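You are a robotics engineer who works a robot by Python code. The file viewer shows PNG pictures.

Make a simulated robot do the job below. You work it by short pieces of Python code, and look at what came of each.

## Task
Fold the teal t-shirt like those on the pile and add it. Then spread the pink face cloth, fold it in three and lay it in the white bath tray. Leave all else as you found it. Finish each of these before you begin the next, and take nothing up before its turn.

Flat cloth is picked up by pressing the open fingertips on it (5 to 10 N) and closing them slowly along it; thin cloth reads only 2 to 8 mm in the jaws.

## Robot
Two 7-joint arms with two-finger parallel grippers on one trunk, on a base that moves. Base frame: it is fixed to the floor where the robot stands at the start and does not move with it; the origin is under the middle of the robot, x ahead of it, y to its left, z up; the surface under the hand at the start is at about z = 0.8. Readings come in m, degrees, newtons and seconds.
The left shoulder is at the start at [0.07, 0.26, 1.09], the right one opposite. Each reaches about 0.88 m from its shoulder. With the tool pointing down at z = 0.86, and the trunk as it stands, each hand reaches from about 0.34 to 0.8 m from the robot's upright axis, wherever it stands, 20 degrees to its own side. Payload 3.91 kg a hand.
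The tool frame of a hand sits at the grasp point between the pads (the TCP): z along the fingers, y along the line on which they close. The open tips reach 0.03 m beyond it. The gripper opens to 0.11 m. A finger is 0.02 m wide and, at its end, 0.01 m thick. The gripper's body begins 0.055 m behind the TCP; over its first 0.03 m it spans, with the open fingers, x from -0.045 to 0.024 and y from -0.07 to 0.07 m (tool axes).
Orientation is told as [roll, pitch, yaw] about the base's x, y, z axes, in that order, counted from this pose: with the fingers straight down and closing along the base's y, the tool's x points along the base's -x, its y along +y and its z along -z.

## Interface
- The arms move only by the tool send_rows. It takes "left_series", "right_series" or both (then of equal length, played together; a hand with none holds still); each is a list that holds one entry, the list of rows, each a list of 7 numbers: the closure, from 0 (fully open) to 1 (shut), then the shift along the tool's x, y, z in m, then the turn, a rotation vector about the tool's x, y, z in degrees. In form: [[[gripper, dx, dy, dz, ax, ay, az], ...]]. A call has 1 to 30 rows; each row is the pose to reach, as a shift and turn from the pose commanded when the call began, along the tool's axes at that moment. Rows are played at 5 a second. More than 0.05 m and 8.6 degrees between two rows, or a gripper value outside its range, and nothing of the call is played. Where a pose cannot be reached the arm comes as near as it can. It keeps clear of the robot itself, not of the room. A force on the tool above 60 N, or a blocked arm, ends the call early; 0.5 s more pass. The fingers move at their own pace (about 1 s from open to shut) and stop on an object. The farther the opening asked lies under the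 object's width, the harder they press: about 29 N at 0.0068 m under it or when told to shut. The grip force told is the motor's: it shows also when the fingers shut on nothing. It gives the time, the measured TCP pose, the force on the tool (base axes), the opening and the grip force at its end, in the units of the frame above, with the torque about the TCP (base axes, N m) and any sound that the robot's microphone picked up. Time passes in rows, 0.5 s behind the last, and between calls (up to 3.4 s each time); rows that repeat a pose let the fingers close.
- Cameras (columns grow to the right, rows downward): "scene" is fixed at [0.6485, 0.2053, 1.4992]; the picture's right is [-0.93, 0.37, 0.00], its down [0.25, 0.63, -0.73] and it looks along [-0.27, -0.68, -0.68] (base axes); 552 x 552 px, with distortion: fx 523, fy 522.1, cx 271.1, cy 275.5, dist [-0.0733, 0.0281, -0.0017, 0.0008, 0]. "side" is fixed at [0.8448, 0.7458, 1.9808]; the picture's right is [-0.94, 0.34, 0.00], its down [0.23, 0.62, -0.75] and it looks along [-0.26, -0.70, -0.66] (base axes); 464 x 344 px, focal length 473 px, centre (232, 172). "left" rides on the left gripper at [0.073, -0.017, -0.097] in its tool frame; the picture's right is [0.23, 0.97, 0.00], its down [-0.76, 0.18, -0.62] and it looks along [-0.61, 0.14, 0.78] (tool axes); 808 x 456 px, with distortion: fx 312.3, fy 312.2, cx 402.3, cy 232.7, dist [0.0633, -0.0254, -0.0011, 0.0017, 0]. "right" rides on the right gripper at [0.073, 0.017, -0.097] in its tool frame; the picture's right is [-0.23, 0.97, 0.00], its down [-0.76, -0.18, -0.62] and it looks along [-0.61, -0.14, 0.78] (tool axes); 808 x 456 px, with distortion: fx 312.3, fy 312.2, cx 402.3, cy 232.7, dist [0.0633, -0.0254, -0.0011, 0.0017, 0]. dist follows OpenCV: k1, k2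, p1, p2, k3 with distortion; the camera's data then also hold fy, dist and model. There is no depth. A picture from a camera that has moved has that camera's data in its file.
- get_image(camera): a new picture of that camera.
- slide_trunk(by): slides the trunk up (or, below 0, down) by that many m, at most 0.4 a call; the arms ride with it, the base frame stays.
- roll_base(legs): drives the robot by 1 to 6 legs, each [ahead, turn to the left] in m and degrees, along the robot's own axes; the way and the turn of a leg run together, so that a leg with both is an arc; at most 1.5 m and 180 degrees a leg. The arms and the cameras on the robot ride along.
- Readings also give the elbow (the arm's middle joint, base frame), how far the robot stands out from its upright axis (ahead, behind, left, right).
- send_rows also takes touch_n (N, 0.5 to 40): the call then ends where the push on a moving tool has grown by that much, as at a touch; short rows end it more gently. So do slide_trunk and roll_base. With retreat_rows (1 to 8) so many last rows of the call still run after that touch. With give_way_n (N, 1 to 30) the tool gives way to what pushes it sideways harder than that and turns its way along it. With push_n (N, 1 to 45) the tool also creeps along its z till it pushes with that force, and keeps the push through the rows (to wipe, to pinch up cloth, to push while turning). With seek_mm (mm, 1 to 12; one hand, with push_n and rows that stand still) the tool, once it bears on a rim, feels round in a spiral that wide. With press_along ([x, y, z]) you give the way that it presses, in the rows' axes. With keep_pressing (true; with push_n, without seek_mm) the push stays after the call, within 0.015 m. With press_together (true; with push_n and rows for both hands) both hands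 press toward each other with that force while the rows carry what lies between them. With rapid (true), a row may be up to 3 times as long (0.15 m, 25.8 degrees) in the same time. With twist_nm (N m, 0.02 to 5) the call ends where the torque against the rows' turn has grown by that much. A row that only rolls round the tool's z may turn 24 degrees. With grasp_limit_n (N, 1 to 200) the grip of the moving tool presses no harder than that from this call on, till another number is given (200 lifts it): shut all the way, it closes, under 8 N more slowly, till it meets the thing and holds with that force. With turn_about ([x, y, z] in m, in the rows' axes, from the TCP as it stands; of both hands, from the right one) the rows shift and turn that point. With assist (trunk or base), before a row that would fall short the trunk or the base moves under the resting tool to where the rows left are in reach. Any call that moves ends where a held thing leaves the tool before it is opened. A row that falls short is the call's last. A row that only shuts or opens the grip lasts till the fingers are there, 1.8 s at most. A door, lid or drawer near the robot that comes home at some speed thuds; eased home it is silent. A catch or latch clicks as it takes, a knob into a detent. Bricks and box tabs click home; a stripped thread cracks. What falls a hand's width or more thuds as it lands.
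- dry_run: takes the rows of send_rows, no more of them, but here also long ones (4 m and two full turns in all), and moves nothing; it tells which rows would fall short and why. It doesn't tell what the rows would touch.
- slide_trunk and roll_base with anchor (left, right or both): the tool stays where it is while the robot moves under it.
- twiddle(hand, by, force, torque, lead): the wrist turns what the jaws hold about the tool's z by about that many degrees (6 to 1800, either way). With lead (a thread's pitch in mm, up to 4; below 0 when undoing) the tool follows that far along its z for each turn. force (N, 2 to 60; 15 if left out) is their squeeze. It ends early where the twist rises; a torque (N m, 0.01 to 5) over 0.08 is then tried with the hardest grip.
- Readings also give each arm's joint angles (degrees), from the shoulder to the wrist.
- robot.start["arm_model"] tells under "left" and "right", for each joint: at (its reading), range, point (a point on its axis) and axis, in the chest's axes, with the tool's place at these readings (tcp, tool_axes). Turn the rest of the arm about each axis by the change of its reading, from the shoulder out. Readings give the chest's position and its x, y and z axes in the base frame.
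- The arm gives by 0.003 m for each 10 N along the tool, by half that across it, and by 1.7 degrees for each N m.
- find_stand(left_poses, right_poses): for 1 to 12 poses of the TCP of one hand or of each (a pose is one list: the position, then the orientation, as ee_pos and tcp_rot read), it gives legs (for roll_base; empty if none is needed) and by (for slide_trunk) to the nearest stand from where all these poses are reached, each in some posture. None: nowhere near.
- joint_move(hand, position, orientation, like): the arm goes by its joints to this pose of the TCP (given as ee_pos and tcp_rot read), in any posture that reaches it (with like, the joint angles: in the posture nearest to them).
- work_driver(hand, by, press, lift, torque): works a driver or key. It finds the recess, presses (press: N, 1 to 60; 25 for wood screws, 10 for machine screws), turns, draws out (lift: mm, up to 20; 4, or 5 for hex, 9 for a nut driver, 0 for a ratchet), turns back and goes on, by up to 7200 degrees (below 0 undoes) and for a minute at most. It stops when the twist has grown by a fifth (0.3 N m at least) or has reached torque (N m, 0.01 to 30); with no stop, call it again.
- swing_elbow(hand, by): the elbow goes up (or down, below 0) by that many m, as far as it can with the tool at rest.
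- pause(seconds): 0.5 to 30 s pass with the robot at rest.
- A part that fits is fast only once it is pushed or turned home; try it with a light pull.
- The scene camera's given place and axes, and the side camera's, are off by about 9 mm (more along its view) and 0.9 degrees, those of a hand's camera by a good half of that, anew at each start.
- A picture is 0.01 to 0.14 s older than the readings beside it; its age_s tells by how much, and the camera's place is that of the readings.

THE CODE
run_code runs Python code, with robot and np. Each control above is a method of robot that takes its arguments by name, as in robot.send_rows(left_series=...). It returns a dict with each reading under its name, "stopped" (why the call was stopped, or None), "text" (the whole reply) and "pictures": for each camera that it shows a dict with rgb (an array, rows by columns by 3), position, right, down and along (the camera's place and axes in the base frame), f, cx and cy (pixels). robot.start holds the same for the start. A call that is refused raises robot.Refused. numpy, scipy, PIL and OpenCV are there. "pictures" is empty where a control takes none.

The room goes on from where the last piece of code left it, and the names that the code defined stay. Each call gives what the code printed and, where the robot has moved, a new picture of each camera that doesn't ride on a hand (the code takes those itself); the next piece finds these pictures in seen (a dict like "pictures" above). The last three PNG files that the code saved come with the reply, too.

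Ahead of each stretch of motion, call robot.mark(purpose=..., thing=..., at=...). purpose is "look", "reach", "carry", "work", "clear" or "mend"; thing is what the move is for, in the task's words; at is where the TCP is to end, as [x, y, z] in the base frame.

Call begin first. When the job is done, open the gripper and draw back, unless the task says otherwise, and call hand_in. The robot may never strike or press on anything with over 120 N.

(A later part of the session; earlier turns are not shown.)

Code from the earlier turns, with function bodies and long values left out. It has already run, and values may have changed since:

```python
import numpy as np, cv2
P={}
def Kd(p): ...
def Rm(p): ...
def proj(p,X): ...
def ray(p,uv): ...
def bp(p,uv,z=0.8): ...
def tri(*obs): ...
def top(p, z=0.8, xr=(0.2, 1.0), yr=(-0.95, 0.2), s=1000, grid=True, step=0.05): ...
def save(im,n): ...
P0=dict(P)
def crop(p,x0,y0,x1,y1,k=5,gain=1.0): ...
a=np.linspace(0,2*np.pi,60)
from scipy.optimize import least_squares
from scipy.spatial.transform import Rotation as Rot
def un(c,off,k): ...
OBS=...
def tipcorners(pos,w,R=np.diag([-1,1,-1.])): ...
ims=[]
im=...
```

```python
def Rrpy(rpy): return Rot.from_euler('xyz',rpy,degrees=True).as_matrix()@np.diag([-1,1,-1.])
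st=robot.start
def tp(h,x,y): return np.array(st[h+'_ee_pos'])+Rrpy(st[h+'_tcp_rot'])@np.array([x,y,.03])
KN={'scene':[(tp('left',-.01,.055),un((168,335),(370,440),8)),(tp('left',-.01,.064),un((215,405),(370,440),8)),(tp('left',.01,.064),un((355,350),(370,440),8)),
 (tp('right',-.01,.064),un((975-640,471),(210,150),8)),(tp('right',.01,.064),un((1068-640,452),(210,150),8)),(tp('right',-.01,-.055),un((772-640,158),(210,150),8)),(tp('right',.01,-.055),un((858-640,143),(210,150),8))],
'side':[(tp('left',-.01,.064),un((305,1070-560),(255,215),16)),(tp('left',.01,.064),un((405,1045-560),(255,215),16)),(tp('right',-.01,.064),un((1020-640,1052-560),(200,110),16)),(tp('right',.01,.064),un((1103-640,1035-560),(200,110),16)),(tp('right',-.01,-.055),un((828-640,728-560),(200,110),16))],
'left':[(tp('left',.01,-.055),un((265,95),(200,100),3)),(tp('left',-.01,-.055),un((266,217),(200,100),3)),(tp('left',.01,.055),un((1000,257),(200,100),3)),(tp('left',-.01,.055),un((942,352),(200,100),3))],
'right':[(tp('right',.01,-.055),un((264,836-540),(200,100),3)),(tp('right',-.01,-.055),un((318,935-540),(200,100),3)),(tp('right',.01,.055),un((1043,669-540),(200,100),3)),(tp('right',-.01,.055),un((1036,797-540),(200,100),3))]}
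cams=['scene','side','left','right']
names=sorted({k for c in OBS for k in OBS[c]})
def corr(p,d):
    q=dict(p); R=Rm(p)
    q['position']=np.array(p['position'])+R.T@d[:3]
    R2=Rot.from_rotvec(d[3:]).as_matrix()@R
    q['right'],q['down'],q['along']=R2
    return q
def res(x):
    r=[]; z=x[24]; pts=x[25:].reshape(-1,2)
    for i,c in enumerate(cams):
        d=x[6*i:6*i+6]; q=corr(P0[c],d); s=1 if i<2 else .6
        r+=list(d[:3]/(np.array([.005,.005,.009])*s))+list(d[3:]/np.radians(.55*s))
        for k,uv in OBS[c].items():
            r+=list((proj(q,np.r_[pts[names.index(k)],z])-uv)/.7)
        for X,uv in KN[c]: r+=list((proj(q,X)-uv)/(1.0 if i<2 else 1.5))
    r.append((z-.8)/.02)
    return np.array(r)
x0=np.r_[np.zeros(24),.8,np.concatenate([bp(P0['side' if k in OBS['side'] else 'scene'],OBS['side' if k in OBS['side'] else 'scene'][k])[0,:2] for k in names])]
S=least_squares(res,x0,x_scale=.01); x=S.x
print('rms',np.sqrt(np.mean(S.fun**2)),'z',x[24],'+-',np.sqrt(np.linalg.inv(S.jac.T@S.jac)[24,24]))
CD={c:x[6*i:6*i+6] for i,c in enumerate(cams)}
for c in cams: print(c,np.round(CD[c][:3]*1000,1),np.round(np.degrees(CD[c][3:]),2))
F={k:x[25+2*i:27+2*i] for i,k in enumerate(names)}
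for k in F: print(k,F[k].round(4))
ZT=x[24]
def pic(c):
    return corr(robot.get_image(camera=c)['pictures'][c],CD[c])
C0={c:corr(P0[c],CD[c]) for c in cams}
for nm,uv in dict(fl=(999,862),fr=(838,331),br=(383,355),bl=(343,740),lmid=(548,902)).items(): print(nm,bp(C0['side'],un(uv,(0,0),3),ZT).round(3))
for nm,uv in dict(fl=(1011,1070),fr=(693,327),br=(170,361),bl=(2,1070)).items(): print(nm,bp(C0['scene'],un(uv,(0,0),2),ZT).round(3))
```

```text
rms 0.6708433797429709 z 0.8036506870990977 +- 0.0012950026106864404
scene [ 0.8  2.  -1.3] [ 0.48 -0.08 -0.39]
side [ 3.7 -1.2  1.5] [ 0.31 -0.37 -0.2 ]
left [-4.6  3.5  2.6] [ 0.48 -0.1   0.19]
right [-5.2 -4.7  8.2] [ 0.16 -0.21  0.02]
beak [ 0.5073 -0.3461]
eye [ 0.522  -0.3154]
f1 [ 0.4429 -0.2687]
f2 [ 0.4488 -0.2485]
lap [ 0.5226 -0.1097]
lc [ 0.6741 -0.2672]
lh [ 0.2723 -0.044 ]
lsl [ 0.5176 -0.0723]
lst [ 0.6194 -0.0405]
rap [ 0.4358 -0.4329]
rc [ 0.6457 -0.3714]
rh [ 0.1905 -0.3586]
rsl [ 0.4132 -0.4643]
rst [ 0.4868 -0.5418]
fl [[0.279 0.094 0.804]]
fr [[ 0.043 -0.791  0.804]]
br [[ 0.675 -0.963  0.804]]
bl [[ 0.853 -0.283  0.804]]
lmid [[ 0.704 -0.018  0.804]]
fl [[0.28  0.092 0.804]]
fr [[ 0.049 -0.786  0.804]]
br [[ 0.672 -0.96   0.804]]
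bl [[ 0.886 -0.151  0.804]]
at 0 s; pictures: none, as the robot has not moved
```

```python
TH=-15.1
RT=Rot.from_euler('z',TH,degrees=True).as_matrix()   # table -> base
def B(p): return np.asarray(p,float)@RT.T
def T(p): return np.asarray(p,float)@RT
def topT(p,z=None,ur=(0.2,0.95),vr=(-0.8,0.2),s=1200,grid=True,step=0.05,gain=1.0):
    z=ZT if z is None else z
    q=dict(p)
    for k in ('position','right','down','along'): q[k]=T(p[k])
    q['rgb']=np.clip(255*(p['rgb']/255.)**(1/gain),0,255).astype(np.uint8)
    return top(q,z,ur,vr,s,grid,step)
for k in F: print(k,T(np.r_[F[k],ZT]).round(3))
sc=lambda c:un(c,(100,155),8); rc=lambda c:un(c,(30,80),4); sd=lambda c:un(c,(0,0),3)
for nm,a,b in [('collar tip L',(942,415),(586,150)),('collar tip R',(921,212),(176,147)),('gray tip L',(958,472),(622,115)),('gray tip R',(950,262),(220,88)),('shoulder L',(850,487),(782,265)),('hem L',(884,533),(802,230)),('shoulder R',(835,132),(70,250)),('neck low',(660,305),(530,432)),('far R',(185,195),(462,772)),('gray hem L',(890,585),(826,197))]:
    X,e=tri((C0['scene'],sc(a)),(C0['right'],rc(b))); print(nm,T(X).round(3),np.round(e,4))
save(topT(C0['scene'],gain=1.3),'a.png')
save(np.hstack([topT(C0[c],z=.84,ur=(.5,.9),vr=(-.8,-.45),s=1500,gain=1.4) for c in ('scene','right','side')]),'b.png')
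```

```text
beak [ 0.58  -0.202  0.804]
eye [ 0.586 -0.169  0.804]
f1 [ 0.498 -0.144  0.804]
f2 [ 0.498 -0.123  0.804]
lap [0.533 0.03  0.804]
lc [ 0.72  -0.082  0.804]
lh [0.274 0.028 0.804]
lsl [0.519 0.065 0.804]
lst [0.609 0.122 0.804]
rap [ 0.534 -0.304  0.804]
rc [ 0.72  -0.19   0.804]
rh [ 0.277 -0.297  0.804]
rsl [ 0.52  -0.341  0.804]
rst [ 0.611 -0.396  0.804]
collar tip L [ 0.581 -0.565  0.829] [0.0005 0.0005]
collar tip R [ 0.583 -0.66   0.832] [0.0002 0.0002]
gray tip L [ 0.578 -0.566  0.809] [0.0002 0.0002]
gray tip R [ 0.575 -0.659  0.815] [0.0012 0.0012]
shoulder L [ 0.606 -0.523  0.837] [0.0014 0.0014]
hem L [ 0.599 -0.52   0.825] [0.0006 0.0006]
shoulder R [ 0.606 -0.693  0.841] [0.0001 0.0001]
neck low [ 0.655 -0.603  0.844] [0.002 0.002]
far R [ 0.794 -0.687  0.839] [0.0007 0.0007]
gray hem L [ 0.599 -0.522  0.806] [0.0003 0.0003]
at 0 s; pictures: a.png, b.png
```

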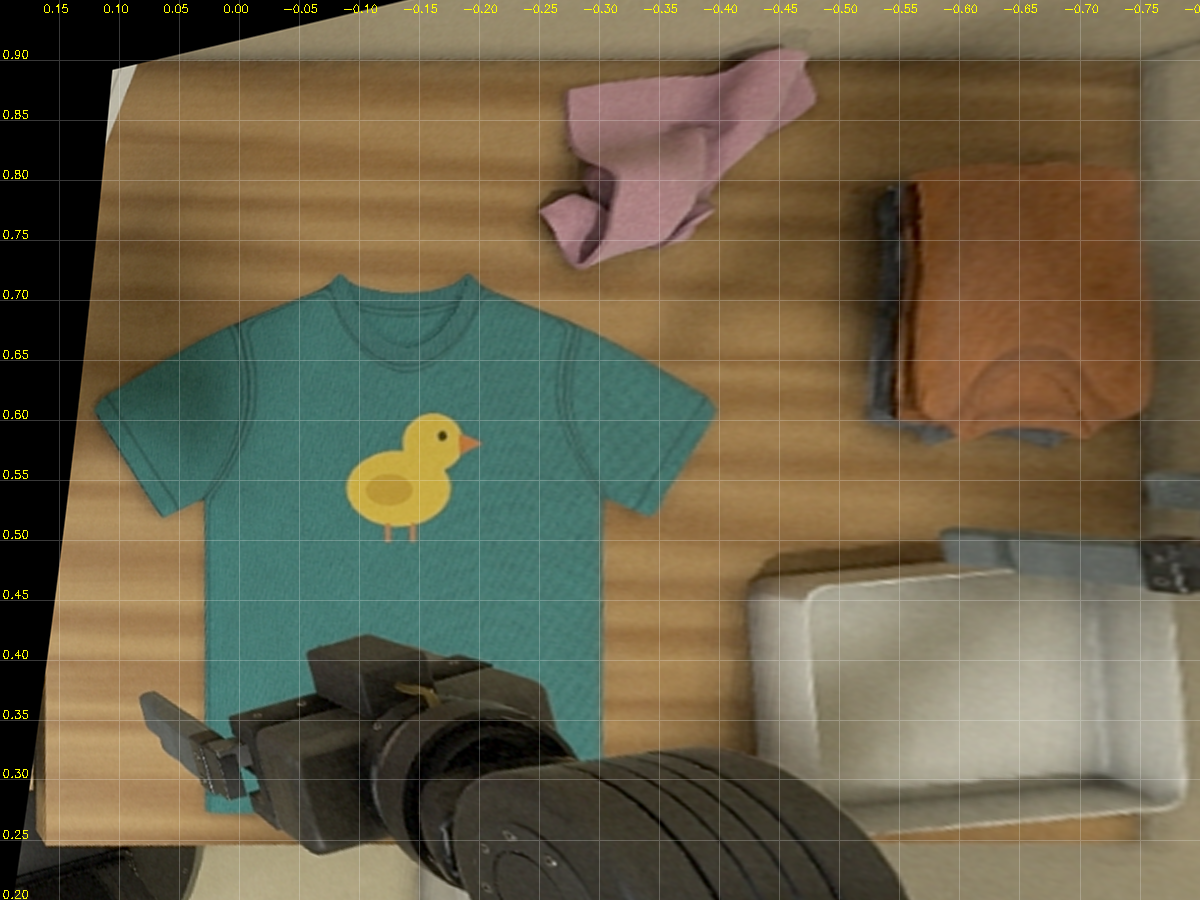

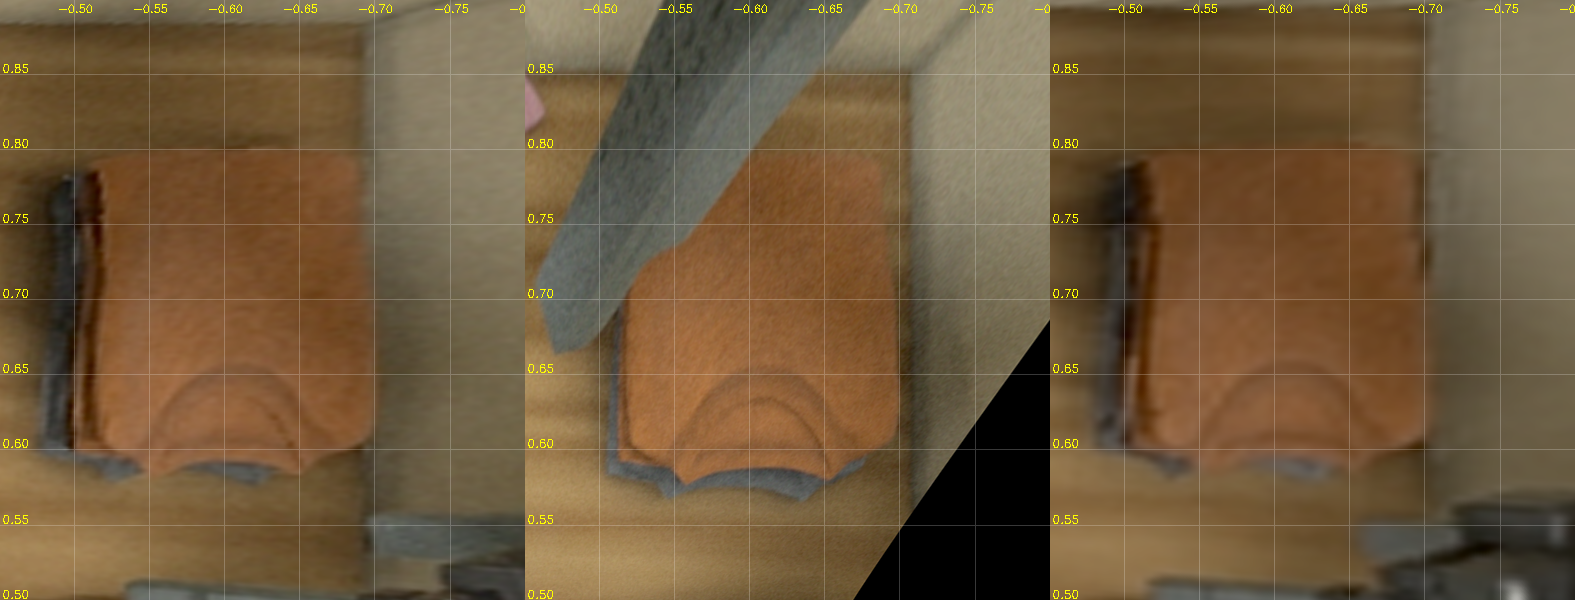

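```python
AM=robot.start['arm_model']
def rotv(a,t):
    a=np.asarray(a,float);a=a/np.linalg.norm(a);K=np.array([[0,-a[2],a[1]],[a[2],0,-a[0]],[-a[1],a[0],0]])
    return np.eye(3)+np.sin(t)*K+(1-np.cos(t))*K@K
def fk(h,q):
    m=AM[h];R=np.eye(3);t=np.zeros(3);pts=[];axs=[]
    for i in range(7):
        p=np.array(m['point'][i]);a=np.array(m['axis'][i])
        pts.append(R@p+t);axs.append(R@a)
        Ri=rotv(a,np.radians(q[i]-m['at'][i]))
        t=R@(p-Ri@p)+t;R=R@Ri
    return R@np.array(m['tcp'])+t,R@np.array(m['tool_axes']).T,np.array(pts),np.array(axs)
def ik(h,p,R,q0,it=80,marg=3):
    rg=np.array(AM[h]['range']);lo=rg[:,0]+marg;hi=rg[:,1]-marg;q=np.clip(np.array(q0,float),lo,hi)
    for k in range(it):
        pp,RR,pts,axs=fk(h,q)
        e=np.r_[p-pp,.2*Rot.from_matrix(R@RR.T).as_rotvec()]
        if np.linalg.norm(e)<3e-4:break
        J=np.vstack([np.cross(axs,pp-pts).T,.2*axs.T]);w=np.ones(7)
        n=np.linalg.norm(e); e=e*min(1,.08/n)
        for _ in range(3):
            Jw=J*w;dq=np.degrees(w*(Jw.T@np.linalg.solve(Jw@Jw.T+4e-4*np.eye(6),e)))
            bad=((q<=lo+1e-6)&(dq<0))|((q>=hi-1e-6)&(dq>0))
            if not bad.any():break
            w[bad]=0
        q=np.clip(q+dq,lo,hi)
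    pp,RR,pts,axs=fk(h,q)
    return q,np.linalg.norm(np.r_[p-pp,.2*Rot.from_matrix(R@RR.T).as_rotvec()])
D0=np.diag([-1,1,-1.])
def ori(yaw=0,fwd=0,left=0):
    # table frame: yaw about z, then fingers lean toward +u by fwd and toward +v by left
    return Rot.from_rotvec(np.radians([left,-fwd,0])).as_matrix()@Rot.from_euler('z',yaw,degrees=True).as_matrix()@D0
LAST=dict(robot.start)
def pose(h,r=None):
    r=r or LAST
    return T(r[h+'_ee_pos']),RT.T@Rrpy(r[h+'_tcp_rot'])
def row(g,p0,R0,p,R):
    return [float(g)]+[float(a) for a in R0.T@(np.asarray(p)-p0)]+[float(a) for a in np.degrees(Rot.from_matrix(R0.T@R).as_rotvec())]
def emu(p,R,stand):
    # pose seen from a stand (u,v,heading in table frame, trunk rise) -> the same pose relative to the robot as it stands now
    u,v,hd,dz=stand;Rz=Rot.from_euler('z',hd,degrees=True).as_matrix()
    pc=Rz.T@(np.asarray(p)-[u,v,1.09+dz]);Rc=Rz.T@R
    x,y,h0=LAST['robot x, y, heading'];Rn=Rot.from_euler('z',h0,degrees=True).as_matrix()
    return T(Rn@pc+np.array(LAST['chest position'])),RT.T@Rn@Rc
def dry(L=None,R=None,stand=None):
    kw={}
    for h,W in (('left',L),('right',R)):
        if W is None:continue
        p0,R0=pose(h)
        kw[h+'_series']=[[row(.6,p0,R0,*(emu(p,Rr,stand) if stand else (p,Rr))) for p,Rr in W]]
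    return robot.dry_run(**kw)
z0=.835
for stand in [(0,0,15.1,0),(-.05,-.1,0,0)]:
    r=dry(L=[((.68,-.045,.95),ori()),((.68,-.045,z0),ori()),((.68,.1,1.2),ori()),((.68,-.26,z0),ori())],R=[((.3,-.2,.95),ori()),((.3,-.045,z0),ori()),((.3,.1,1.2),ori()),((.3,-.26,z0),ori())],stand=stand)
    print(r['text']); print([k for k in r])
```

```text
left hand would fall short: row 1, 2, 3, 4 (row 1: the arm would meet the robot's body; short by 0.219 m and 11.0 degrees; no clear posture reaches the last pose from here; with assist the robot looks for a place from which the rows are in reach)
right hand would fall short: row 1, 2, 3, 4 (row 1: joint 2, 4, 7 at its end (1 is at the shoulder); short by 0.136 m and 7.0 degrees; the last pose is in reach with the trunk moved by 0.2 m; with assist the robot looks for a place from which the rows are in reach)
['stopped', 'text', 'left hand would fall short', 'right hand would fall short', 'pictures']
left hand would fall short: row 1, 2, 3, 4 (row 1: joint 3, 7 at its end (1 is at the shoulder); short by 0.161 m and 0.0 degrees; no clear posture reaches the last pose from here; with assist the robot looks for a place from which the rows are in reach)
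right hand would fall short: row 1, 2, 3, 4 (row 1: joint 7 at its end (1 is at the shoulder); short by 0.213 m and 0.0 degrees; another posture of the arm reaches the last pose; with assist the robot looks for a place from which the rows are in reach)
['stopped', 'text', 'left hand would fall short', 'right hand would fall short', 'pictures']
at 0 s; pictures: scene, side
```

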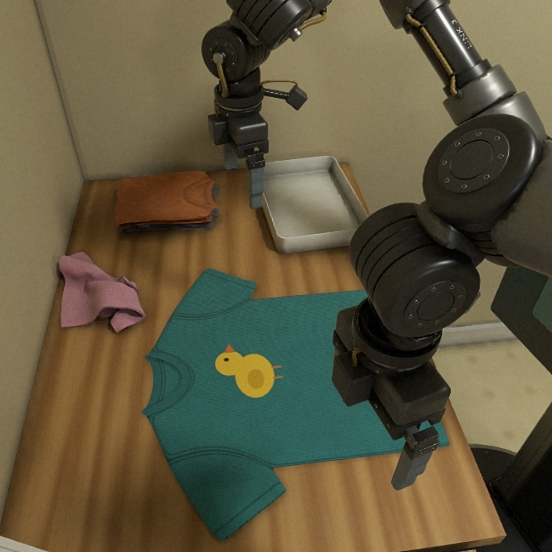

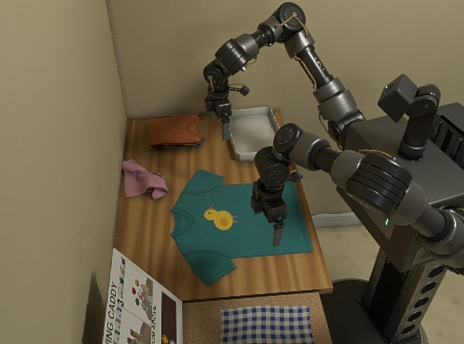

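```python
rng=np.random.default_rng(0)
def sols(h,p,R,n=60):
    rg=np.array(AM[h]['range']);out=[]
    for i in range(n):
        q,e=ik(h,np.array(p),R,rng.uniform(rg[:,0],rg[:,1]))
        if e<1e-3: out.append(q)
    return out
for h,p in [('left',(.68,.1,-.255)),('right',(.35,0.0,-.255)),('right',(.35,0.0,-.455)),('left',(.35,0.0,-.355))]:
    for yaw in (0,180):
        s=sols(h,p,ori(yaw),50)
        print(h,p,yaw,len(s))
        s.sort(key=lambda q:fk(h,q)[2][3][2])
        for q in s[::max(1,len(s)//6)]: print('   ',q.round(0),fk(h,q)[2][3].round(2))
print(fk('left',[0,0,0,2,0,0,0])[2].round(3),fk('left',[0,0,0,2,0,0,0])[3].round(2))
```

```text
left (0.68, 0.1, -0.255) 0 13
    [  73.  -11.   17.   23.  -76. -110.   80.] [ 0.43  0.2  -0.08]
    [  95.  -13. -132.   22.  -76.   41.  128.] [0.43 0.15 0.01]
    [  96.  -12. -132.   23.  -76.   41.  129.] [0.43 0.16 0.02]
    [  97.  -11. -132.   28.  -73.   41.  133.] [0.44 0.17 0.02]
    [  98.  -19.  137.   32.   71.   41. -107.] [0.43 0.16 0.03]
    [ 101.  -20.  144.   40.   62.   44. -116.] [0.43 0.15 0.05]
    [ 104.   -8. -144.   46.  -52.   47.  154.] [0.44 0.19 0.06]
left (0.68, 0.1, -0.255) 180 32
    [  71.  -16.  -28.   25.   74. -112.  131.] [ 0.42  0.14 -0.09]
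    [  71.  -16.  -28.   25.   74. -112.  131.] [ 0.42  0.14 -0.09]
    [ 76. -20. -14.  15.  78. -99. 125.] [ 0.42  0.12 -0.06]
    [  95.  -13. -132.   22.  -76.   42.  -51.] [0.43 0.15 0.01]
    [ 100.   -9. -136.   37.  -65.   43.  -38.] [0.44 0.18 0.04]
    [101. -20. 144.  40.  62.  44.  64.] [0.43 0.15 0.05]
    [ 104.   -8. -144.   46.  -52.   47.  -26.] [0.44 0.19 0.06]
right (0.35, 0.0, -0.255) 0 7
    [  98.   -3.  -96.  121.  -81.    3. -147.] [ 0.44 -0.21  0.05]
    [  98.   -3.  -96.  121.  -81.    3. -147.] [ 0.44 -0.21  0.05]
    [ 112.   -6. -112.  122.  -58.    7. -145.] [ 0.42 -0.19  0.13]
    [ 126.  -14. -128.  123.  -33.    9. -142.] [ 0.37 -0.14  0.2 ]
    [ 129.  -16. -132.  123.  -27.    9. -141.] [ 0.36 -0.13  0.21]
    [ 131.  -17. -133.  123.  -25.    9. -141.] [ 0.35 -0.12  0.21]
    [ 132.  -19. -135.  123.  -22.    9. -140.] [ 0.35 -0.12  0.22]
right (0.35, 0.0, -0.255) 180 8
    [ 98.  -2. -96. 121. -81.   3.  33.] [ 0.44 -0.21  0.05]
    [ 98.  -3. -96. 121. -80.   4.  33.] [ 0.44 -0.21  0.05]
    [ 98.  -3. -97. 121. -80.   4.  33.] [ 0.44 -0.21  0.05]
    [100.  -3. -99. 121. -77.   4.  33.] [ 0.44 -0.21  0.06]
    [100.  -3. -99. 121. -77.   4.  34.] [ 0.44 -0.21  0.06]
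    [ 102.   -3. -100.  121.  -75.    4.   34.] [ 0.44 -0.21  0.07]
    [ 102.   -3. -100.  121.  -75.    4.   34.] [ 0.44 -0.21  0.07]
    [ 113.   -6. -113.  122.  -56.    7.   36.] [ 0.42 -0.19  0.14]
right (0.35, 0.0, -0.455) 0 5
    [  80.   -7. -121.  103.  -63.  -16. -162.] [ 0.43 -0.19 -0.08]
    [  84.   -9. -126.  103.  -57.  -14. -160.] [ 0.44 -0.18 -0.06]
    [  86.  -11. -130.  104.  -53.  -12. -158.] [ 0.43 -0.16 -0.04]
    [  86.  -11. -130.  104.  -52.  -12. -158.] [ 0.43 -0.16 -0.04]
    [  95.  -20. -144.  105.  -35.   -8. -151.] [ 0.42 -0.11  0.  ]
right (0.35, 0.0, -0.455) 180 10
    [  68.   -2. -104.  100.  -80.  -24.   13.] [ 0.42 -0.22 -0.15]
    [  73.   -3. -112.  101.  -73.  -20.   15.] [ 0.43 -0.21 -0.12]
    [  77.   -5. -117.  102.  -67.  -18.   17.] [ 0.43 -0.2  -0.1 ]
    [  79.   -6. -120.  103.  -64.  -16.   18.] [ 0.43 -0.19 -0.08]
    [  87.  -12. -131.  104.  -51.  -12.   23.] [ 0.43 -0.16 -0.04]
    [  90.  -15. -137.  105.  -44.  -10.   25.] [ 0.43 -0.14 -0.02]
    [  92.  -17. -139.  105.  -41.   -9.   26.] [ 0.43 -0.13 -0.01]
    [  94.  -19. -143.  105.  -36.   -8.   28.] [ 0.42 -0.12  0.  ]
    [  94.  -19. -143.  105.  -36.   -8.   28.] [ 0.42 -0.12  0.  ]
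    [  95.  -20. -144.  105.  -35.   -8.   29.] [ 0.42 -0.11  0.  ]
left (0.35, 0.0, -0.355) 0 4
    [  84.   -3. -103.  113.  -81.  -11. -154.] [ 0.44  0.21 -0.05]
    [  98.   -8. -120.  115.  -59.   -5. -150.] [0.44 0.18 0.03]
    [ 105.  -13. -129.  116.  -46.   -3. -147.] [0.42 0.15 0.08]
    [ 112.  -20. -138.  116.  -31.   -1. -144.] [0.4  0.11 0.11]
left (0.35, 0.0, -0.355) 180 13
    [  84.   -3. -103.  113.  -81.  -11.   26.] [ 0.44  0.21 -0.05]
    [  85.   -3. -104.  113.  -80.  -10.   27.] [ 0.44  0.21 -0.04]
    [  87.   -4. -106.  114.  -77.   -9.   27.] [ 0.44  0.21 -0.03]
    [  91.   -5. -111.  114.  -71.   -8.   28.] [ 0.44  0.2  -0.01]
    [ 104.  -13. -127.  116.  -48.   -4.   32.] [0.43 0.15 0.07]
    [ 110.  -18. -136.  116.  -35.   -2.   35.] [0.41 0.12 0.1 ]
    [ 112.  -20. -138.  116.  -31.   -1.   36.] [0.4  0.11 0.11]
[[ 0.07   0.188  0.   ]
 [ 0.07   0.26  -0.   ]
 [ 0.07   0.26  -0.114]
 [ 0.101  0.26  -0.378]
 [ 0.078  0.26  -0.611]
 [ 0.081  0.26  -0.689]
 [ 0.083  0.26  -0.744]] [[ 0.   -1.    0.  ]
 [ 1.   -0.    0.  ]
 [-0.    0.    1.  ]
 [ 0.   -1.    0.  ]
 [ 1.    0.    0.04]
 [ 0.   -1.    0.  ]
 [-0.04 -0.    1.  ]]
at 0 s; pictures: none, as the robot has not moved
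```

```python
def lineposes(c,ang,z,half=.19,tilt=0,yl=180,yr=0):
    # line through c at table angle ang; left hand at collar end. tilt: fingers lean toward the right-hand normal of the line
    d=np.array([np.cos(np.radians(ang)),np.sin(np.radians(ang)),0]);c=np.array([c[0],c[1],z])
    Rt=Rot.from_rotvec(-d*np.radians(tilt)).as_matrix()
    return (c+half*d,Rt@ori(yl+ang)),(c-half*d,Rt@ori(yr+ang))
def s1path(stand,ang=65,cf=(.40,-.08)):
    u,v,hd,dz=stand
    # start poses as they will be at that stand
    Rz=Rot.from_euler('z',hd-15.1,degrees=True).as_matrix()
    pl,Rl=pose('left');pr,Rr=pose('right')
    pl=Rz@pl+[u,v,dz];pr=Rz@pr+[u,v,dz]
    g=lineposes((.486,-.227),0,.835)
    n=np.array([np.sin(np.radians(ang)),-np.cos(np.radians(ang))]);cf=np.array(cf)
    L=[(.5*(pl+g[0][0])+[0,0,.05],ori(.5*(hd+180))),(g[0][0]+[0,0,.08],g[0][1])]
    R=[(.5*(pr+g[1][0])+[0,0,.05],ori(.5*hd)),(g[1][0]+[0,0,.08],g[1][1])]
    for a,b in [g,lineposes((.50,-.2),10,1.0),lineposes((.55,-.2),35,1.15,tilt=10),lineposes(cf+n*.35,ang,1.2,tilt=25),lineposes(cf+n*.18,ang,1.02,tilt=15),lineposes(cf,ang,.84)]:
        L.append(a);R.append(b)
    return L,R
for stand in [(0,0,-30,0),(0,0,-30,.1),(0,0,-22,.1),(0,0,-38,.1),(-.02,0,-25,.05),(0,0,-15,.1)]:
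    L,R=s1path(stand);print(stand,dry(L,R,stand)['text'])
```

```text
(0, 0, -30, 0) left hand would fall short: row 2, 3, 4, 5, 6, 7, 8 (row 2: joint 3, 7 at its end (1 is at the shoulder); short by 0.107 m and 164.0 degrees; another posture of the arm reaches the last pose; with assist the robot looks for a place from which the rows are in reach)
right hand would fall short: row 2, 3, 4, 5, 6, 7, 8 (row 2: joint 2, 5, 7 at its end (1 is at the shoulder); short by 0.166 m and 12.0 degrees; the last pose is in reach with the trunk moved by 0.15 m; with assist the robot looks for a place from which the rows are in reach)
(0, 0, -30, 0.1) left hand would fall short: row 2, 3, 4, 5, 6, 7, 8 (row 2: joint 3, 7 at its end (1 is at the shoulder); short by 0.125 m and 163.0 degrees; another posture of the arm reaches the last pose; with assist the robot looks for a place from which the rows are in reach)
right hand would fall short: row 2, 3, 4, 5, 6, 7, 8 (row 2: joint 1, 2, 7 at its end (1 is at the shoulder); short by 0.192 m and 11.0 degrees; the last pose is in reach with the trunk moved by 0.05 m; with assist the robot looks for a place from which the rows are in reach)
(0, 0, -22, 0.1) left hand would fall short: row 2, 3, 4, 5, 6, 7, 8 (row 2: joint 3, 7 at its end (1 is at the shoulder); short by 0.121 m and 168.0 degrees; another posture of the arm reaches the last pose; with assist the robot looks for a place from which the rows are in reach)
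right hand would fall short: row 2, 3, 4, 5, 6, 7, 8 (row 2: joint 2, 7 at its end (1 is at the shoulder); short by 0.182 m and 9.0 degrees; another posture of the arm reaches the last pose; with assist the robot looks for a place from which the rows are in reach)
(0, 0, -38, 0.1) left hand would fall short: row 2, 3, 4, 5, 6, 7, 8 (row 2: joint 3, 7 at its end (1 is at the shoulder); short by 0.133 m and 159.0 degrees; another posture of the arm reaches the last pose; with assist the robot looks for a place from which the rows are in reach)
right hand would fall short: row 2, 3, 4, 5, 6, 7, 8 (row 2: joint 1, 2 at its end (1 is at the shoulder); short by 0.24 m and 16.0 degrees; the last pose is in reach with the trunk moved by 0.05 m; with assist the robot looks for a place from which the rows are in reach)
(-0.02, 0, -25, 0.05) left hand would fall short: row 2, 3, 4, 5, 6, 7, 8 (row 2: joint 3, 7 at its end (1 is at the shoulder); short by 0.119 m and 169.0 degrees; another posture of the arm reaches the last pose; with assist the robot looks for a place from which the rows are in reach)
right hand would fall short: row 2, 3, 4, 5, 6, 7, 8 (row 2: joint 2, 7 at its end (1 is at the shoulder); short by 0.159 m and 8.0 degrees; the last pose is in reach with the trunk moved by 0.1 m; with assist the robot looks for a place from which the rows are in reach)
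(0, 0, -15, 0.1) left hand would fall short: row 2, 3, 4, 5, 6, 7, 8 (row 2: joint 3, 7 at its end (1 is at the shoulder); short by 0.123 m and 173.0 degrees; another posture of the arm reaches the last pose; with assist the robot looks for a place from which the rows are in reach)
right hand would fall short: row 2, 3, 4, 5, 6, 7, 8 (row 2: joint 2, 7 at its end (1 is at the shoulder); short by 0.173 m and 6.0 degrees; another posture of the arm reaches the last pose; with assist the robot looks for a place from which the rows are in reach)
at 0 s; pictures: scene, side
```

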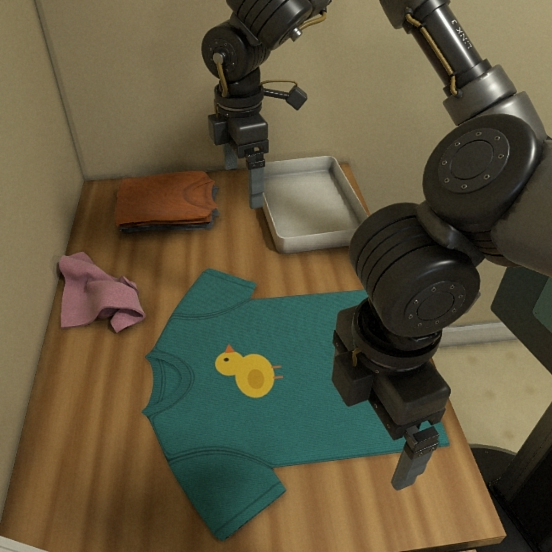

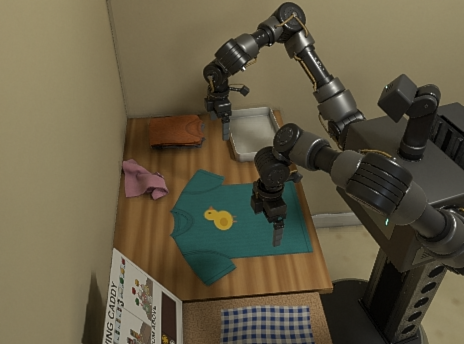

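```python
def unwrap(rows):
    prev=np.zeros(3)
    for r in rows:
        v=np.array(r[4:7]);n=np.linalg.norm(v)
        if n>1e-6:
            c=[v*(n+360*k)/n for k in (-1,0,1)]
            v=min(c,key=lambda a:np.linalg.norm(a-prev))
        r[4:7]=[float(a) for a in v];prev=v
    return rows
def dry(L=None,R=None,stand=None,g=.6):
    kw={}
    for h,W in (('left',L),('right',R)):
        if W is None:continue
        p0,R0=pose(h)
        kw[h+'_series']=[unwrap([row(g,p0,R0,*(emu(p,Rr,stand) if stand else (p,Rr))) for p,Rr in W])]
    return robot.dry_run(**kw)
MY=np.diag([1,-1,1.])
def mirror(W,stand):
    u,v,hd,dz=stand
    return [(MY@np.asarray(p,float),MY@Rr@MY) for p,Rr in W],(u,-v,-hd,dz)
def s1(ang=65,cf=(.40,-.08)):
    n=np.array([np.sin(np.radians(ang)),-np.cos(np.radians(ang))]);cf=np.array(cf);k=dict(yr=180)
    W=[lineposes((.486,-.227),0,.92,**k),lineposes((.486,-.227),0,.835,**k),lineposes((.50,-.2),10,1.0,**k),lineposes((.55,-.2),35,1.15,tilt=10,**k),lineposes(cf+n*.35,ang,1.2,tilt=25,**k),lineposes(cf+n*.18,ang,1.02,tilt=15,**k),lineposes(cf,ang,.84,**k)]
    return [w[0] for w in W],[w[1] for w in W]
def lead(stand,yawc):
    u,v,hd,dz=stand;Rz=Rot.from_euler('z',hd,degrees=True).as_matrix()
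    return [(Rz@np.array([.5,.1,1.03])+[u,v,dz],ori(hd+y)) for y in (yawc/2,)]
def short(t): return t.replace('with assist the robot looks for a place from which the rows are in reach','').replace('(1 is at the shoulder)','')
for stand in [(0,0,-30,0),(0,0,-30,.1),(0,0,-22,0),(0,0,-22,.1),(0,0,-38,.0),(0,0,-38,.1)]:
    L,R=s1();print(stand)
    print('  L',short(dry(lead(stand,200)+L,None,stand)['text']))
    Rm_,sm=mirror(R,stand)
    print('  R',short(dry(lead(sm,160)+Rm_,None,sm)['text']))
```

```text
(0, 0, -30, 0)
  L left hand would fall short: row 6 (row 6: joint 3 at its end ; short by 0.02 m and 10.0 degrees; another posture of the arm reaches the last pose; )
  R left hand would fall short: row 6, 7 (row 6: joint 3 at its end ; short by 0.099 m and 13.0 degrees; another posture of the arm reaches the last pose; )
(0, 0, -30, 0.1)
  L left hand would fall short: row 3 (row 3: joint 3 at its end ; short by 0.011 m and 0.0 degrees; another posture of the arm reaches the last pose; )
  R left hand would fall short: row 6 (row 6: joint 3 at its end ; short by 0.021 m and 3.0 degrees; another posture of the arm reaches the last pose; )
(0, 0, -22, 0)
  L left hand would fall short: row 2, 3, 4, 5, 6 (row 2: joint 3 at its end ; short by 0.045 m and 18.0 degrees; another posture of the arm reaches the last pose; )
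  R left hand would fall short: row 6 (row 6: joint 3 at its end ; short by 0.053 m and 7.0 degrees; another posture of the arm reaches the last pose; )
(0, 0, -22, 0.1)
  L left hand would fall short: row 2, 3, 4 (row 2: joint 3 at its end ; short by 0.043 m and 15.0 degrees; another posture of the arm reaches the last pose; )
  R every row is in reach
(0, 0, -38, 0.0)
  L left hand would fall short: row 8 (row 8: joint 3, 4 at its end ; short by 0.019 m and 1.0 degrees; another posture of the arm reaches the last pose; )
  R left hand would fall short: row 6, 7 (row 6: the arm would meet the robot's body; short by 0.198 m and 26.0 degrees; another posture of the arm reaches the last pose; )
(0, 0, -38, 0.1)
  L every row is in reach
  R left hand would fall short: row 6, 7 (row 6: the arm would meet the robot's body; short by 0.114 m and 15.0 degrees; another posture of the arm reaches the last pose; )
at 0 s; pictures: scene, side
```

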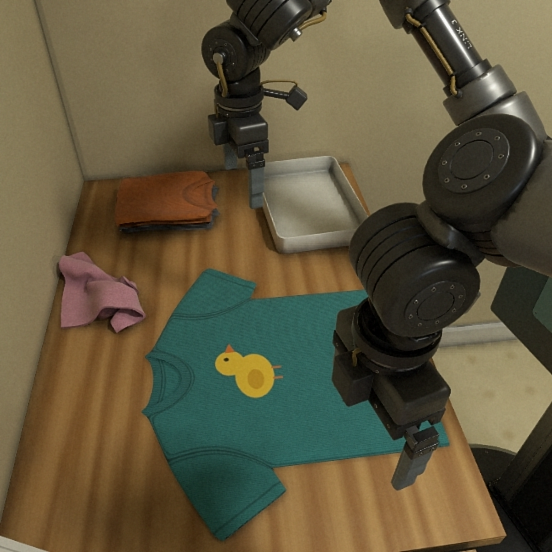

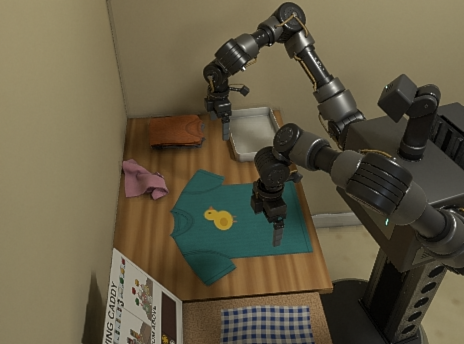

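```python
def s1(ang=62,cf=(.37,-.08),t=0):
    n=np.array([np.sin(np.radians(ang)),-np.cos(np.radians(ang))]);cf=np.array(cf);k=dict(yr=180)
    W=[lineposes((.486,-.227),0,.92,**k),lineposes((.486,-.227),0,.835,**k),lineposes((.50,-.2),12,1.0,**k),lineposes((.55,-.2),38,1.15,tilt=t/2,**k),lineposes(cf+n*.35,ang,1.2,tilt=t,**k),lineposes(cf+n*.18,ang,1.02,tilt=t/2,**k),lineposes(cf,ang,.84,**k)]
    return [w[0] for w in W],[w[1] for w in W]
for hd in (-28,-32,-35):
  for dz in (.08,.14):
    for t in (0,12):
        stand=(0,0,hd,dz);L,R=s1(t=t);Rm_,sm=mirror(R,stand)
        print(stand,t,'\n  L',short(dry(lead(stand,200)+L,None,stand)['text'])[:130],'\n  R',short(dry(lead(sm,160)+Rm_,None,sm)['text'])[:130])
```

```text
(0, 0, -28, 0.08) 0 
  L left hand would fall short: row 2, 3, 5, 6, 7 (row 2: joint 3 at its end ; short by 0.006 m and 2.0 degrees; another posture of th 
  R left hand would fall short: row 6, 7 (row 6: joint 3 at its end ; short by 0.093 m and 11.0 degrees; another posture of the arm re
(0, 0, -28, 0.08) 12 
  L left hand would fall short: row 2, 3, 6 (row 2: joint 3 at its end ; short by 0.006 m and 2.0 degrees; another posture of the arm  
  R left hand would fall short: row 6 (row 6: joint 3 at its end ; short by 0.043 m and 5.0 degrees; another posture of the arm reache
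(0, 0, -28, 0.14) 0 
  L left hand would fall short: row 2, 3, 4, 6, 7 (row 2: joint 3 at its end ; short by 0.01 m and 3.0 degrees; another posture of the 
  R left hand would fall short: row 6, 7 (row 6: joint 3 at its end ; short by 0.066 m and 7.0 degrees; another posture of the arm rea
(0, 0, -28, 0.14) 12 
  L left hand would fall short: row 2, 3, 4 (row 2: joint 3 at its end ; short by 0.01 m and 3.0 degrees; another posture of the arm r 
  R left hand would fall short: row 6 (row 6: joint 3 at its end ; short by 0.012 m and 1.0 degrees; another posture of the arm reache
(0, 0, -32, 0.08) 0 
  L left hand would fall short: row 6, 7 (row 6: joint 3, 5 at its end ; short by 0.077 m and 22.0 degrees; another posture of the arm 
  R left hand would fall short: row 6, 7 (row 6: joint 3 at its end ; short by 0.105 m and 12.0 degrees; another posture of the arm re
(0, 0, -32, 0.08) 12 
  L left hand would fall short: row 6 (row 6: joint 3, 5 at its end ; short by 0.011 m and 3.0 degrees; another posture of the arm rea 
  R left hand would fall short: row 6, 7 (row 6: joint 3 at its end ; short by 0.06 m and 7.0 degrees; another posture of the arm reac
(0, 0, -32, 0.14) 0 
  L left hand would fall short: row 6 (row 6: joint 3, 5 at its end ; short by 0.044 m and 12.0 degrees; another posture of the arm re 
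  R left hand would fall short: row 6, 7 (row 6: joint 3 at its end ; short by 0.08 m and 9.0 degrees; another posture of the arm reac
(0, 0, -32, 0.14) 12 
  L every row is in reach 
  R left hand would fall short: row 6 (row 6: joint 3 at its end ; short by 0.03 m and 3.0 degrees; another posture of the arm reaches
(0, 0, -35, 0.08) 0 
  L left hand would fall short: row 6, 7 (row 6: joint 3, 5 at its end ; short by 0.067 m and 19.0 degrees; another posture of the arm 
  R left hand would fall short: row 6, 7 (row 6: joint 3 at its end ; short by 0.118 m and 13.0 degrees; another posture of the arm re
(0, 0, -35, 0.08) 12 
  L every row is in reach 
  R left hand would fall short: row 6, 7 (row 6: the arm would meet the robot's body; short by 0.08 m and 9.0 degrees; another posture
(0, 0, -35, 0.14) 0 
  L left hand would fall short: row 6 (row 6: joint 3, 5 at its end ; short by 0.033 m and 9.0 degrees; another posture of the arm rea 
  R left hand would fall short: row 6, 7 (row 6: the arm would meet the robot's body; short by 0.09 m and 10.0 degrees; another postur
(0, 0, -35, 0.14) 12 
  L every row is in reach 
  R left hand would fall short: row 6 (row 6: joint 3 at its end ; short by 0.044 m and 5.0 degrees; another posture of the arm reache
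at 0 s; pictures: scene, side
```

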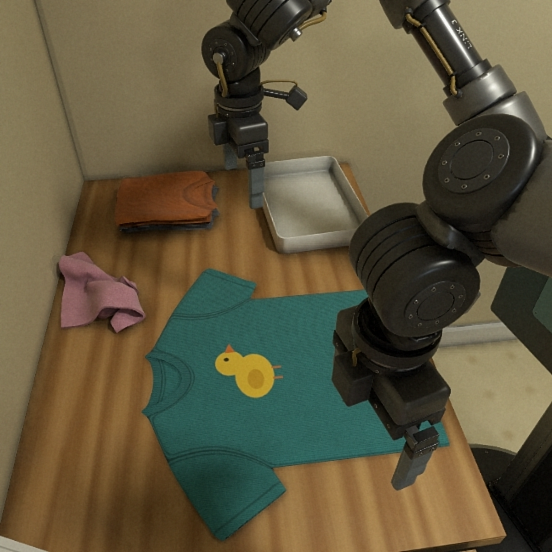

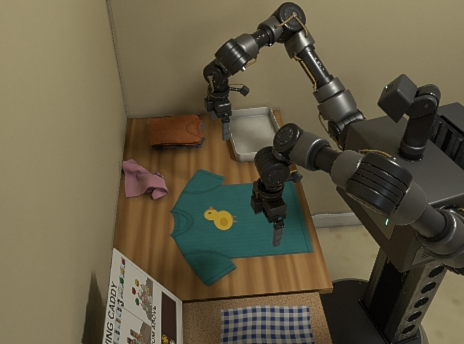

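```python
QA=np.array([115,-5,-125,70,-55,30,0.])
def reach(h,p,R,marg=3):
    q,e=ik(h,np.array(p,float),R,QA,marg=marg,it=60)
    return q,e
for zrel,fw,lf in [(-.26,0,0),(-.40,0,0),(-.26,25,0),(-.03,0,0),(-.03,30,0),(-.26,0,-20),(-.26,25,-20),(-.26,-20,0)]:
    print('z',zrel,'fwd',fw,'left',lf)
    for y in (.4,.3,.2,.1,0,-.1,-.2):
        ok=[x for x in np.arange(.24,.95,.02) if reach('left',(x,y,zrel),ori(180,fw,lf))[1]<1e-3]
        print('  y %.1f: %s'%(y,('%.2f-%.2f'%(ok[0],ok[-1]) if ok else None)),end='')
    print()
```

```text
z -0.26 fwd 0 left 0
  y 0.4: 0.34-0.68  y 0.3: 0.36-0.70  y 0.2: 0.36-0.70  y 0.1: 0.32-0.68  y 0.0: 0.24-0.64  y -0.1: 0.30-0.52  y -0.2: None
z -0.4 fwd 0 left 0
  y 0.4: 0.24-0.68  y 0.3: 0.28-0.68  y 0.2: 0.28-0.68  y 0.1: 0.24-0.66  y 0.0: 0.24-0.62  y -0.1: 0.30-0.50  y -0.2: None
z -0.26 fwd 25 left 0
  y 0.4: 0.40-0.80  y 0.3: 0.44-0.80  y 0.2: 0.44-0.80  y 0.1: 0.40-0.78  y 0.0: 0.36-0.74  y -0.1: 0.44-0.64  y -0.2: None
z -0.03 fwd 0 left 0
  y 0.4: 0.34-0.60  y 0.3: 0.32-0.64  y 0.2: 0.32-0.64  y 0.1: 0.26-0.64  y 0.0: 0.24-0.60  y -0.1: 0.24-0.48  y -0.2: None
z -0.03 fwd 30 left 0
  y 0.4: 0.40-0.78  y 0.3: 0.44-0.80  y 0.2: 0.44-0.80  y 0.1: 0.38-0.78  y 0.0: 0.24-0.74  y -0.1: 0.24-0.62  y -0.2: None
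z -0.26 fwd 0 left -20
  y 0.4: 0.28-0.68  y 0.3: 0.34-0.72  y 0.2: 0.36-0.72  y 0.1: 0.34-0.72  y 0.0: 0.28-0.70  y -0.1: 0.24-0.66  y -0.2: 0.32-0.52
z -0.26 fwd 25 left -20
  y 0.4: 0.36-0.80  y 0.3: 0.42-0.82  y 0.2: 0.44-0.82  y 0.1: 0.42-0.82  y 0.0: 0.36-0.78  y -0.1: 0.34-0.74  y -0.2: 0.44-0.62
z -0.26 fwd -20 left 0
  y 0.4: 0.26-0.58  y 0.3: 0.30-0.60  y 0.2: 0.30-0.60  y 0.1: 0.24-0.60  y 0.0: 0.24-0.56  y -0.1: 0.24-0.44  y -0.2: None
at 0 s; pictures: none, as the robot has not moved
```

```python
def s1(ang=62,cf=(.37,-.08),t=0):
    n=np.array([np.sin(np.radians(ang)),-np.cos(np.radians(ang))]);cf=np.array(cf);k=dict(yr=180)
    W=[lineposes((.484,-.227),0,.90,.188,**k),lineposes((.484,-.227),0,.832,.188,**k),lineposes((.48,-.2),14,1.0,**k),lineposes((.53,-.2),40,1.15,tilt=t/2,**k),lineposes(cf+n*.35,ang,1.2,tilt=t,**k),lineposes(cf+n*.18,ang,1.02,tilt=t/2,**k),lineposes(cf,ang,.84,**k)]
    return [w[0] for w in W],[w[1] for w in W]
for hd in (-28,-31):
  for dz in (.05,.10,.14):
    for t in (25,32):
        stand=(0,0,hd,dz);L,R=s1(t=t);Rm_,sm=mirror(R,stand)
        print(stand,t,'\n  L',short(dry(lead(stand,200)+L,None,stand)['text'])[:130],'\n  R',short(dry(lead(sm,160)+Rm_,None,sm)['text'])[:130])
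```

```text
(0, 0, -28, 0.05) 25 
  L left hand would fall short: row 3 (row 3: joint 3 at its end ; short by 0.034 m and 0.0 degrees; another posture of the arm reache 
  R every row is in reach
(0, 0, -28, 0.05) 32 
  L left hand would fall short: row 3 (row 3: joint 3 at its end ; short by 0.023 m and 0.0 degrees; another posture of the arm reache 
  R every row is in reach
(0, 0, -28, 0.1) 25 
  L left hand would fall short: row 2, 3 (row 2: joint 3 at its end ; short by 0.004 m and 1.0 degrees; another posture of the arm rea 
  R every row is in reach
(0, 0, -28, 0.1) 32 
  L left hand would fall short: row 2, 3 (row 2: joint 3 at its end ; short by 0.004 m and 1.0 degrees; another posture of the arm rea 
  R every row is in reach
(0, 0, -28, 0.14) 25 
  L left hand would fall short: row 2, 3 (row 2: joint 3 at its end ; short by 0.009 m and 3.0 degrees; another posture of the arm rea 
  R every row is in reach
(0, 0, -28, 0.14) 32 
  L left hand would fall short: row 2, 3 (row 2: joint 3 at its end ; short by 0.009 m and 3.0 degrees; another posture of the arm rea 
  R every row is in reach
(0, 0, -31, 0.05) 25 
  L every row is in reach 
  R every row is in reach
(0, 0, -31, 0.05) 32 
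  L every row is in reach 
  R every row is in reach
(0, 0, -31, 0.1) 25 
  L every row is in reach 
  R every row is in reach
(0, 0, -31, 0.1) 32 
  L every row is in reach 
  R every row is in reach
(0, 0, -31, 0.14) 25 
  L left hand would fall short: row 3 (row 3: joint 3 at its end ; short by 0.012 m and 0.0 degrees; another posture of the arm reache 
  R every row is in reach
(0, 0, -31, 0.14) 32 
  L left hand would fall short: row 3 (row 3: joint 3 at its end ; short by 0.012 m and 0.0 degrees; another posture of the arm reache 
  R every row is in reach
at 0 s; pictures: scene, side
```

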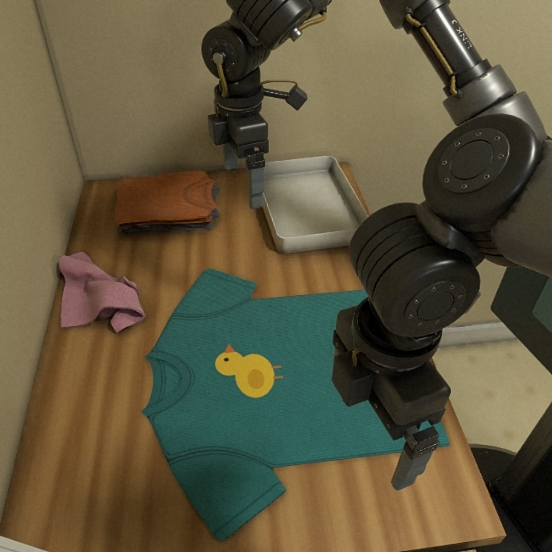

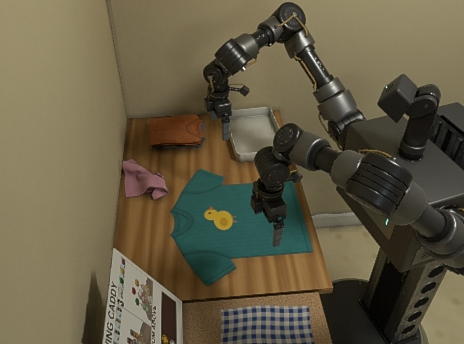

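```python
from scipy.spatial.transform import Slerp
from scipy.interpolate import PchipInterpolator
def upd(r):
    for k,v in r.items():
        if k not in('pictures','text'): LAST[k]=v
    return r
CMD={h:pose(h) for h in('left','right')}   # commanded poses, table frame
GR={'left':0.,'right':0.}
def g_of(w): return 1-w/.11
def show(r=None,hs=('left','right')):
    r=r or LAST
    print('t %.1f'%r['t'],'stopped:',r.get('stopped'),'base',r['robot x, y, heading'],'chest z',r['chest position'][2])
    for h in hs:
        p,R=pose(h,r)
        print(' ',h,'TCP',p.round(4),'tip',(p+.03*R[:,2]).round(4),'z',R[:,2].round(2),'x',R[:,0].round(2),'F',T(r[h+'_wrist_force']).round(1),'w',r[h+'_grip_width'],'gf',r[h+'_gripper_force'],'q',np.round(r[h+'_joint angles']).astype(int).tolist(),'elb',T(r[h+'_elbow']).round(2))
def build(paths,step=.035,astep=7.5,ease=True,nmin=2,base=None):
    # paths: hand -> list of (pos,R,grip) waypoints (equal length); smooth path through them, rows relative to the present pose
    Y={}
    for h,W in paths.items():
        p0,R0=(base or {}).get(h) or pose(h)
        Y[h]=np.array([[GR[h],0,0,0,0,0,0]]+unwrap([row(g,p0,R0,p,R) for p,R,g in W]))
    d=np.max([np.maximum(np.linalg.norm(np.diff(y[:,1:4],axis=0),axis=1)/step,np.linalg.norm(np.diff(y[:,4:],axis=0),axis=1)/astep) for y in Y.values()],axis=0)
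    s=np.r_[0,np.cumsum(np.maximum(d,.2))];n=max(nmin,int(np.ceil(s[-1]*(1.15 if ease else 1))))
    while True:
        t=np.arange(1,n+1)/n
        if ease: t=t-.35*np.sin(2*np.pi*t)/(2*np.pi)
        out={h:PchipInterpolator(s,y,axis=0)(t*s[-1]) for h,y in Y.items()}
        ok=True
        for o in out.values():
            dd=np.diff(np.vstack([np.zeros(7),o]),axis=0)
            if np.linalg.norm(dd[:,1:4],axis=1).max()>.049 or np.linalg.norm(dd[:,4:],axis=1).max()>8.5: ok=False
        if ok:break
        n+=1
    for o in out.values(): o[:,0]=np.clip(o[:,0],0,1)
    return out
def go(L=None,R=None,check=True,only_dry=False,step=.035,astep=7.5,ease=True,nmin=2,**kw):
    paths={h:[(np.asarray(w[0],float),w[1],(w[2] if len(w)>2 else GR[h])) for w in W] for h,W in(('left',L),('right',R)) if W is not None}
    out=build(paths,step,astep,ease,nmin,base=CMD);n=len(next(iter(out.values())))
    if check or only_dry:
        idx=np.unique(np.linspace(0,n-1,min(n,30)).round().astype(int))
        t=robot.dry_run(**{h+'_series':[o[idx].tolist()] for h,o in out.items()})['text']
        if only_dry or 'short' in t:
            print('rows',n,'DRY:',short(t));return None
    ab={h:[(CMD[h][0]+CMD[h][1]@r[1:4],CMD[h][1]@Rot.from_rotvec(np.radians(r[4:])).as_matrix(),r[0]) for r in o] for h,o in out.items()}
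    k=int(np.ceil(n/30));cuts=np.linspace(0,n,k+1).round().astype(int)
    for a,b in zip(cuts[:-1],cuts[1:]):
        r=upd(robot.send_rows(**{h+'_series':[unwrap([row(g,*CMD[h],p,Rr) for p,Rr,g in W[a:b]])] for h,W in ab.items()},**kw))
        for h,W in ab.items():
            GR[h]=W[b-1][2]
            CMD[h]=(W[b-1][0],W[b-1][1])
            if r['stopped'] or kw.get('push_n') or np.linalg.norm(pose(h)[0]-CMD[h][0])>.01: CMD[h]=pose(h)
        if r['stopped']: print('STOP',r['stopped']);break
    return r
def sync():
    for h in CMD: CMD[h]=pose(h)
def mark(p,t,at): robot.mark(purpose=p,thing=t,at=[float(a) for a in B(at)])
qr,e=ik('right',np.array([.40,-.12,-.07]),ori(212),QA);print(qr.round(0),e,fk('right',qr)[2][3])
q0=np.array(LAST['right_joint angles'])
for t in np.linspace(0,1,9):
    p,Rr,pts,_=fk('right',q0+(qr-q0)*t);print(p.round(2),Rr[:,2].round(2),pts[3].round(2))
```

```text
[ 139.   17. -114.  124.  -57.   34.  -15.] 3.608925510966898e-05 [ 0.32038188 -0.34638918  0.27196221]
[ 0.43 -0.46 -0.03] [-0. -0. -1.] [ 0.19 -0.52  0.25]
[ 0.38 -0.52 -0.05] [ 0.13  0.21 -0.97] [ 0.1  -0.59  0.19]
[ 0.37 -0.51 -0.1 ] [ 0.22  0.45 -0.86] [ 0.06 -0.63  0.1 ]
[ 0.4  -0.44 -0.14] [ 0.2   0.67 -0.71] [ 0.1  -0.64  0.01]
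[ 0.43 -0.33 -0.14] [ 0.08  0.8  -0.6 ] [ 0.18 -0.62 -0.04]
[ 0.44 -0.22 -0.11] [-0.11  0.79 -0.61] [ 0.27 -0.58 -0.02]
[ 0.42 -0.14 -0.09] [-0.23  0.63 -0.74] [ 0.35 -0.51  0.05]
[ 0.4  -0.1  -0.08] [-0.19  0.36 -0.91] [ 0.36 -0.43  0.16]
[ 0.4  -0.12 -0.07] [ 0.  0. -1.] [ 0.32 -0.35  0.27]
at 0 s; pictures: none, as the robot has not moved
```

```python
mark('reach','teal t-shirt',(.672,-.227,.90))
p0,_=CMD['left'];p1=T([.58,.19,1.03])
r=go(L=[(.5*(p0+p1)+T([0,.03,0]),ori(15.1+106),g_of(.07)),(p1,ori(15.1+212),g_of(.042))],astep=8.4,ease=False);show(r,['left'])
mark('reach','teal t-shirt',(.296,-.227,.90))
r=upd(robot.joint_move(hand='right',position=[.39,-.10,1.0],orientation=[0,0,212-360],like=[float(a) for a in qr]));sync();show(r)
```

```text
t 5.8 stopped: None base [-0.0006, 0.0007, 0.1] chest z 1.0903
  left TCP [0.5104 0.3348 1.0301] tip [0.5103 0.3348 1.0001] z [-0. -0. -1.] x [ 0.68  0.73 -0.  ] F [ 0.4 -0.3  0.3] w 0.0416 gf 0.0 q [129, 14, -125, 82, -73, 41, 4] elb [0.27 0.41 1.31]
t 11.3 stopped: None base [-0.0006, 0.0007, 0.1] chest z 1.0893
  left TCP [0.5104 0.3349 1.0297] tip [0.5102 0.3349 0.9997] z [-0. -0. -1.] x [ 0.68  0.73 -0.  ] F [ 0.5 -0.4  0.4] w 0.0416 gf 0.1 q [129, 14, -125, 82, -73, 41, 4] elb [0.27 0.41 1.31]
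  right TCP [0.4026 0.0055 1.0003] tip [0.4025 0.0054 0.9703] z [-0. -0. -1.] x [ 0.68  0.73 -0.  ] F [-1.4 -0.7 -2.8] w 0.11 gf 0.0 q [135, 15, -110, 125, -58, 31, -11] elb [ 0.42 -0.23  1.35]
at 11 s; pictures: scene, side
```

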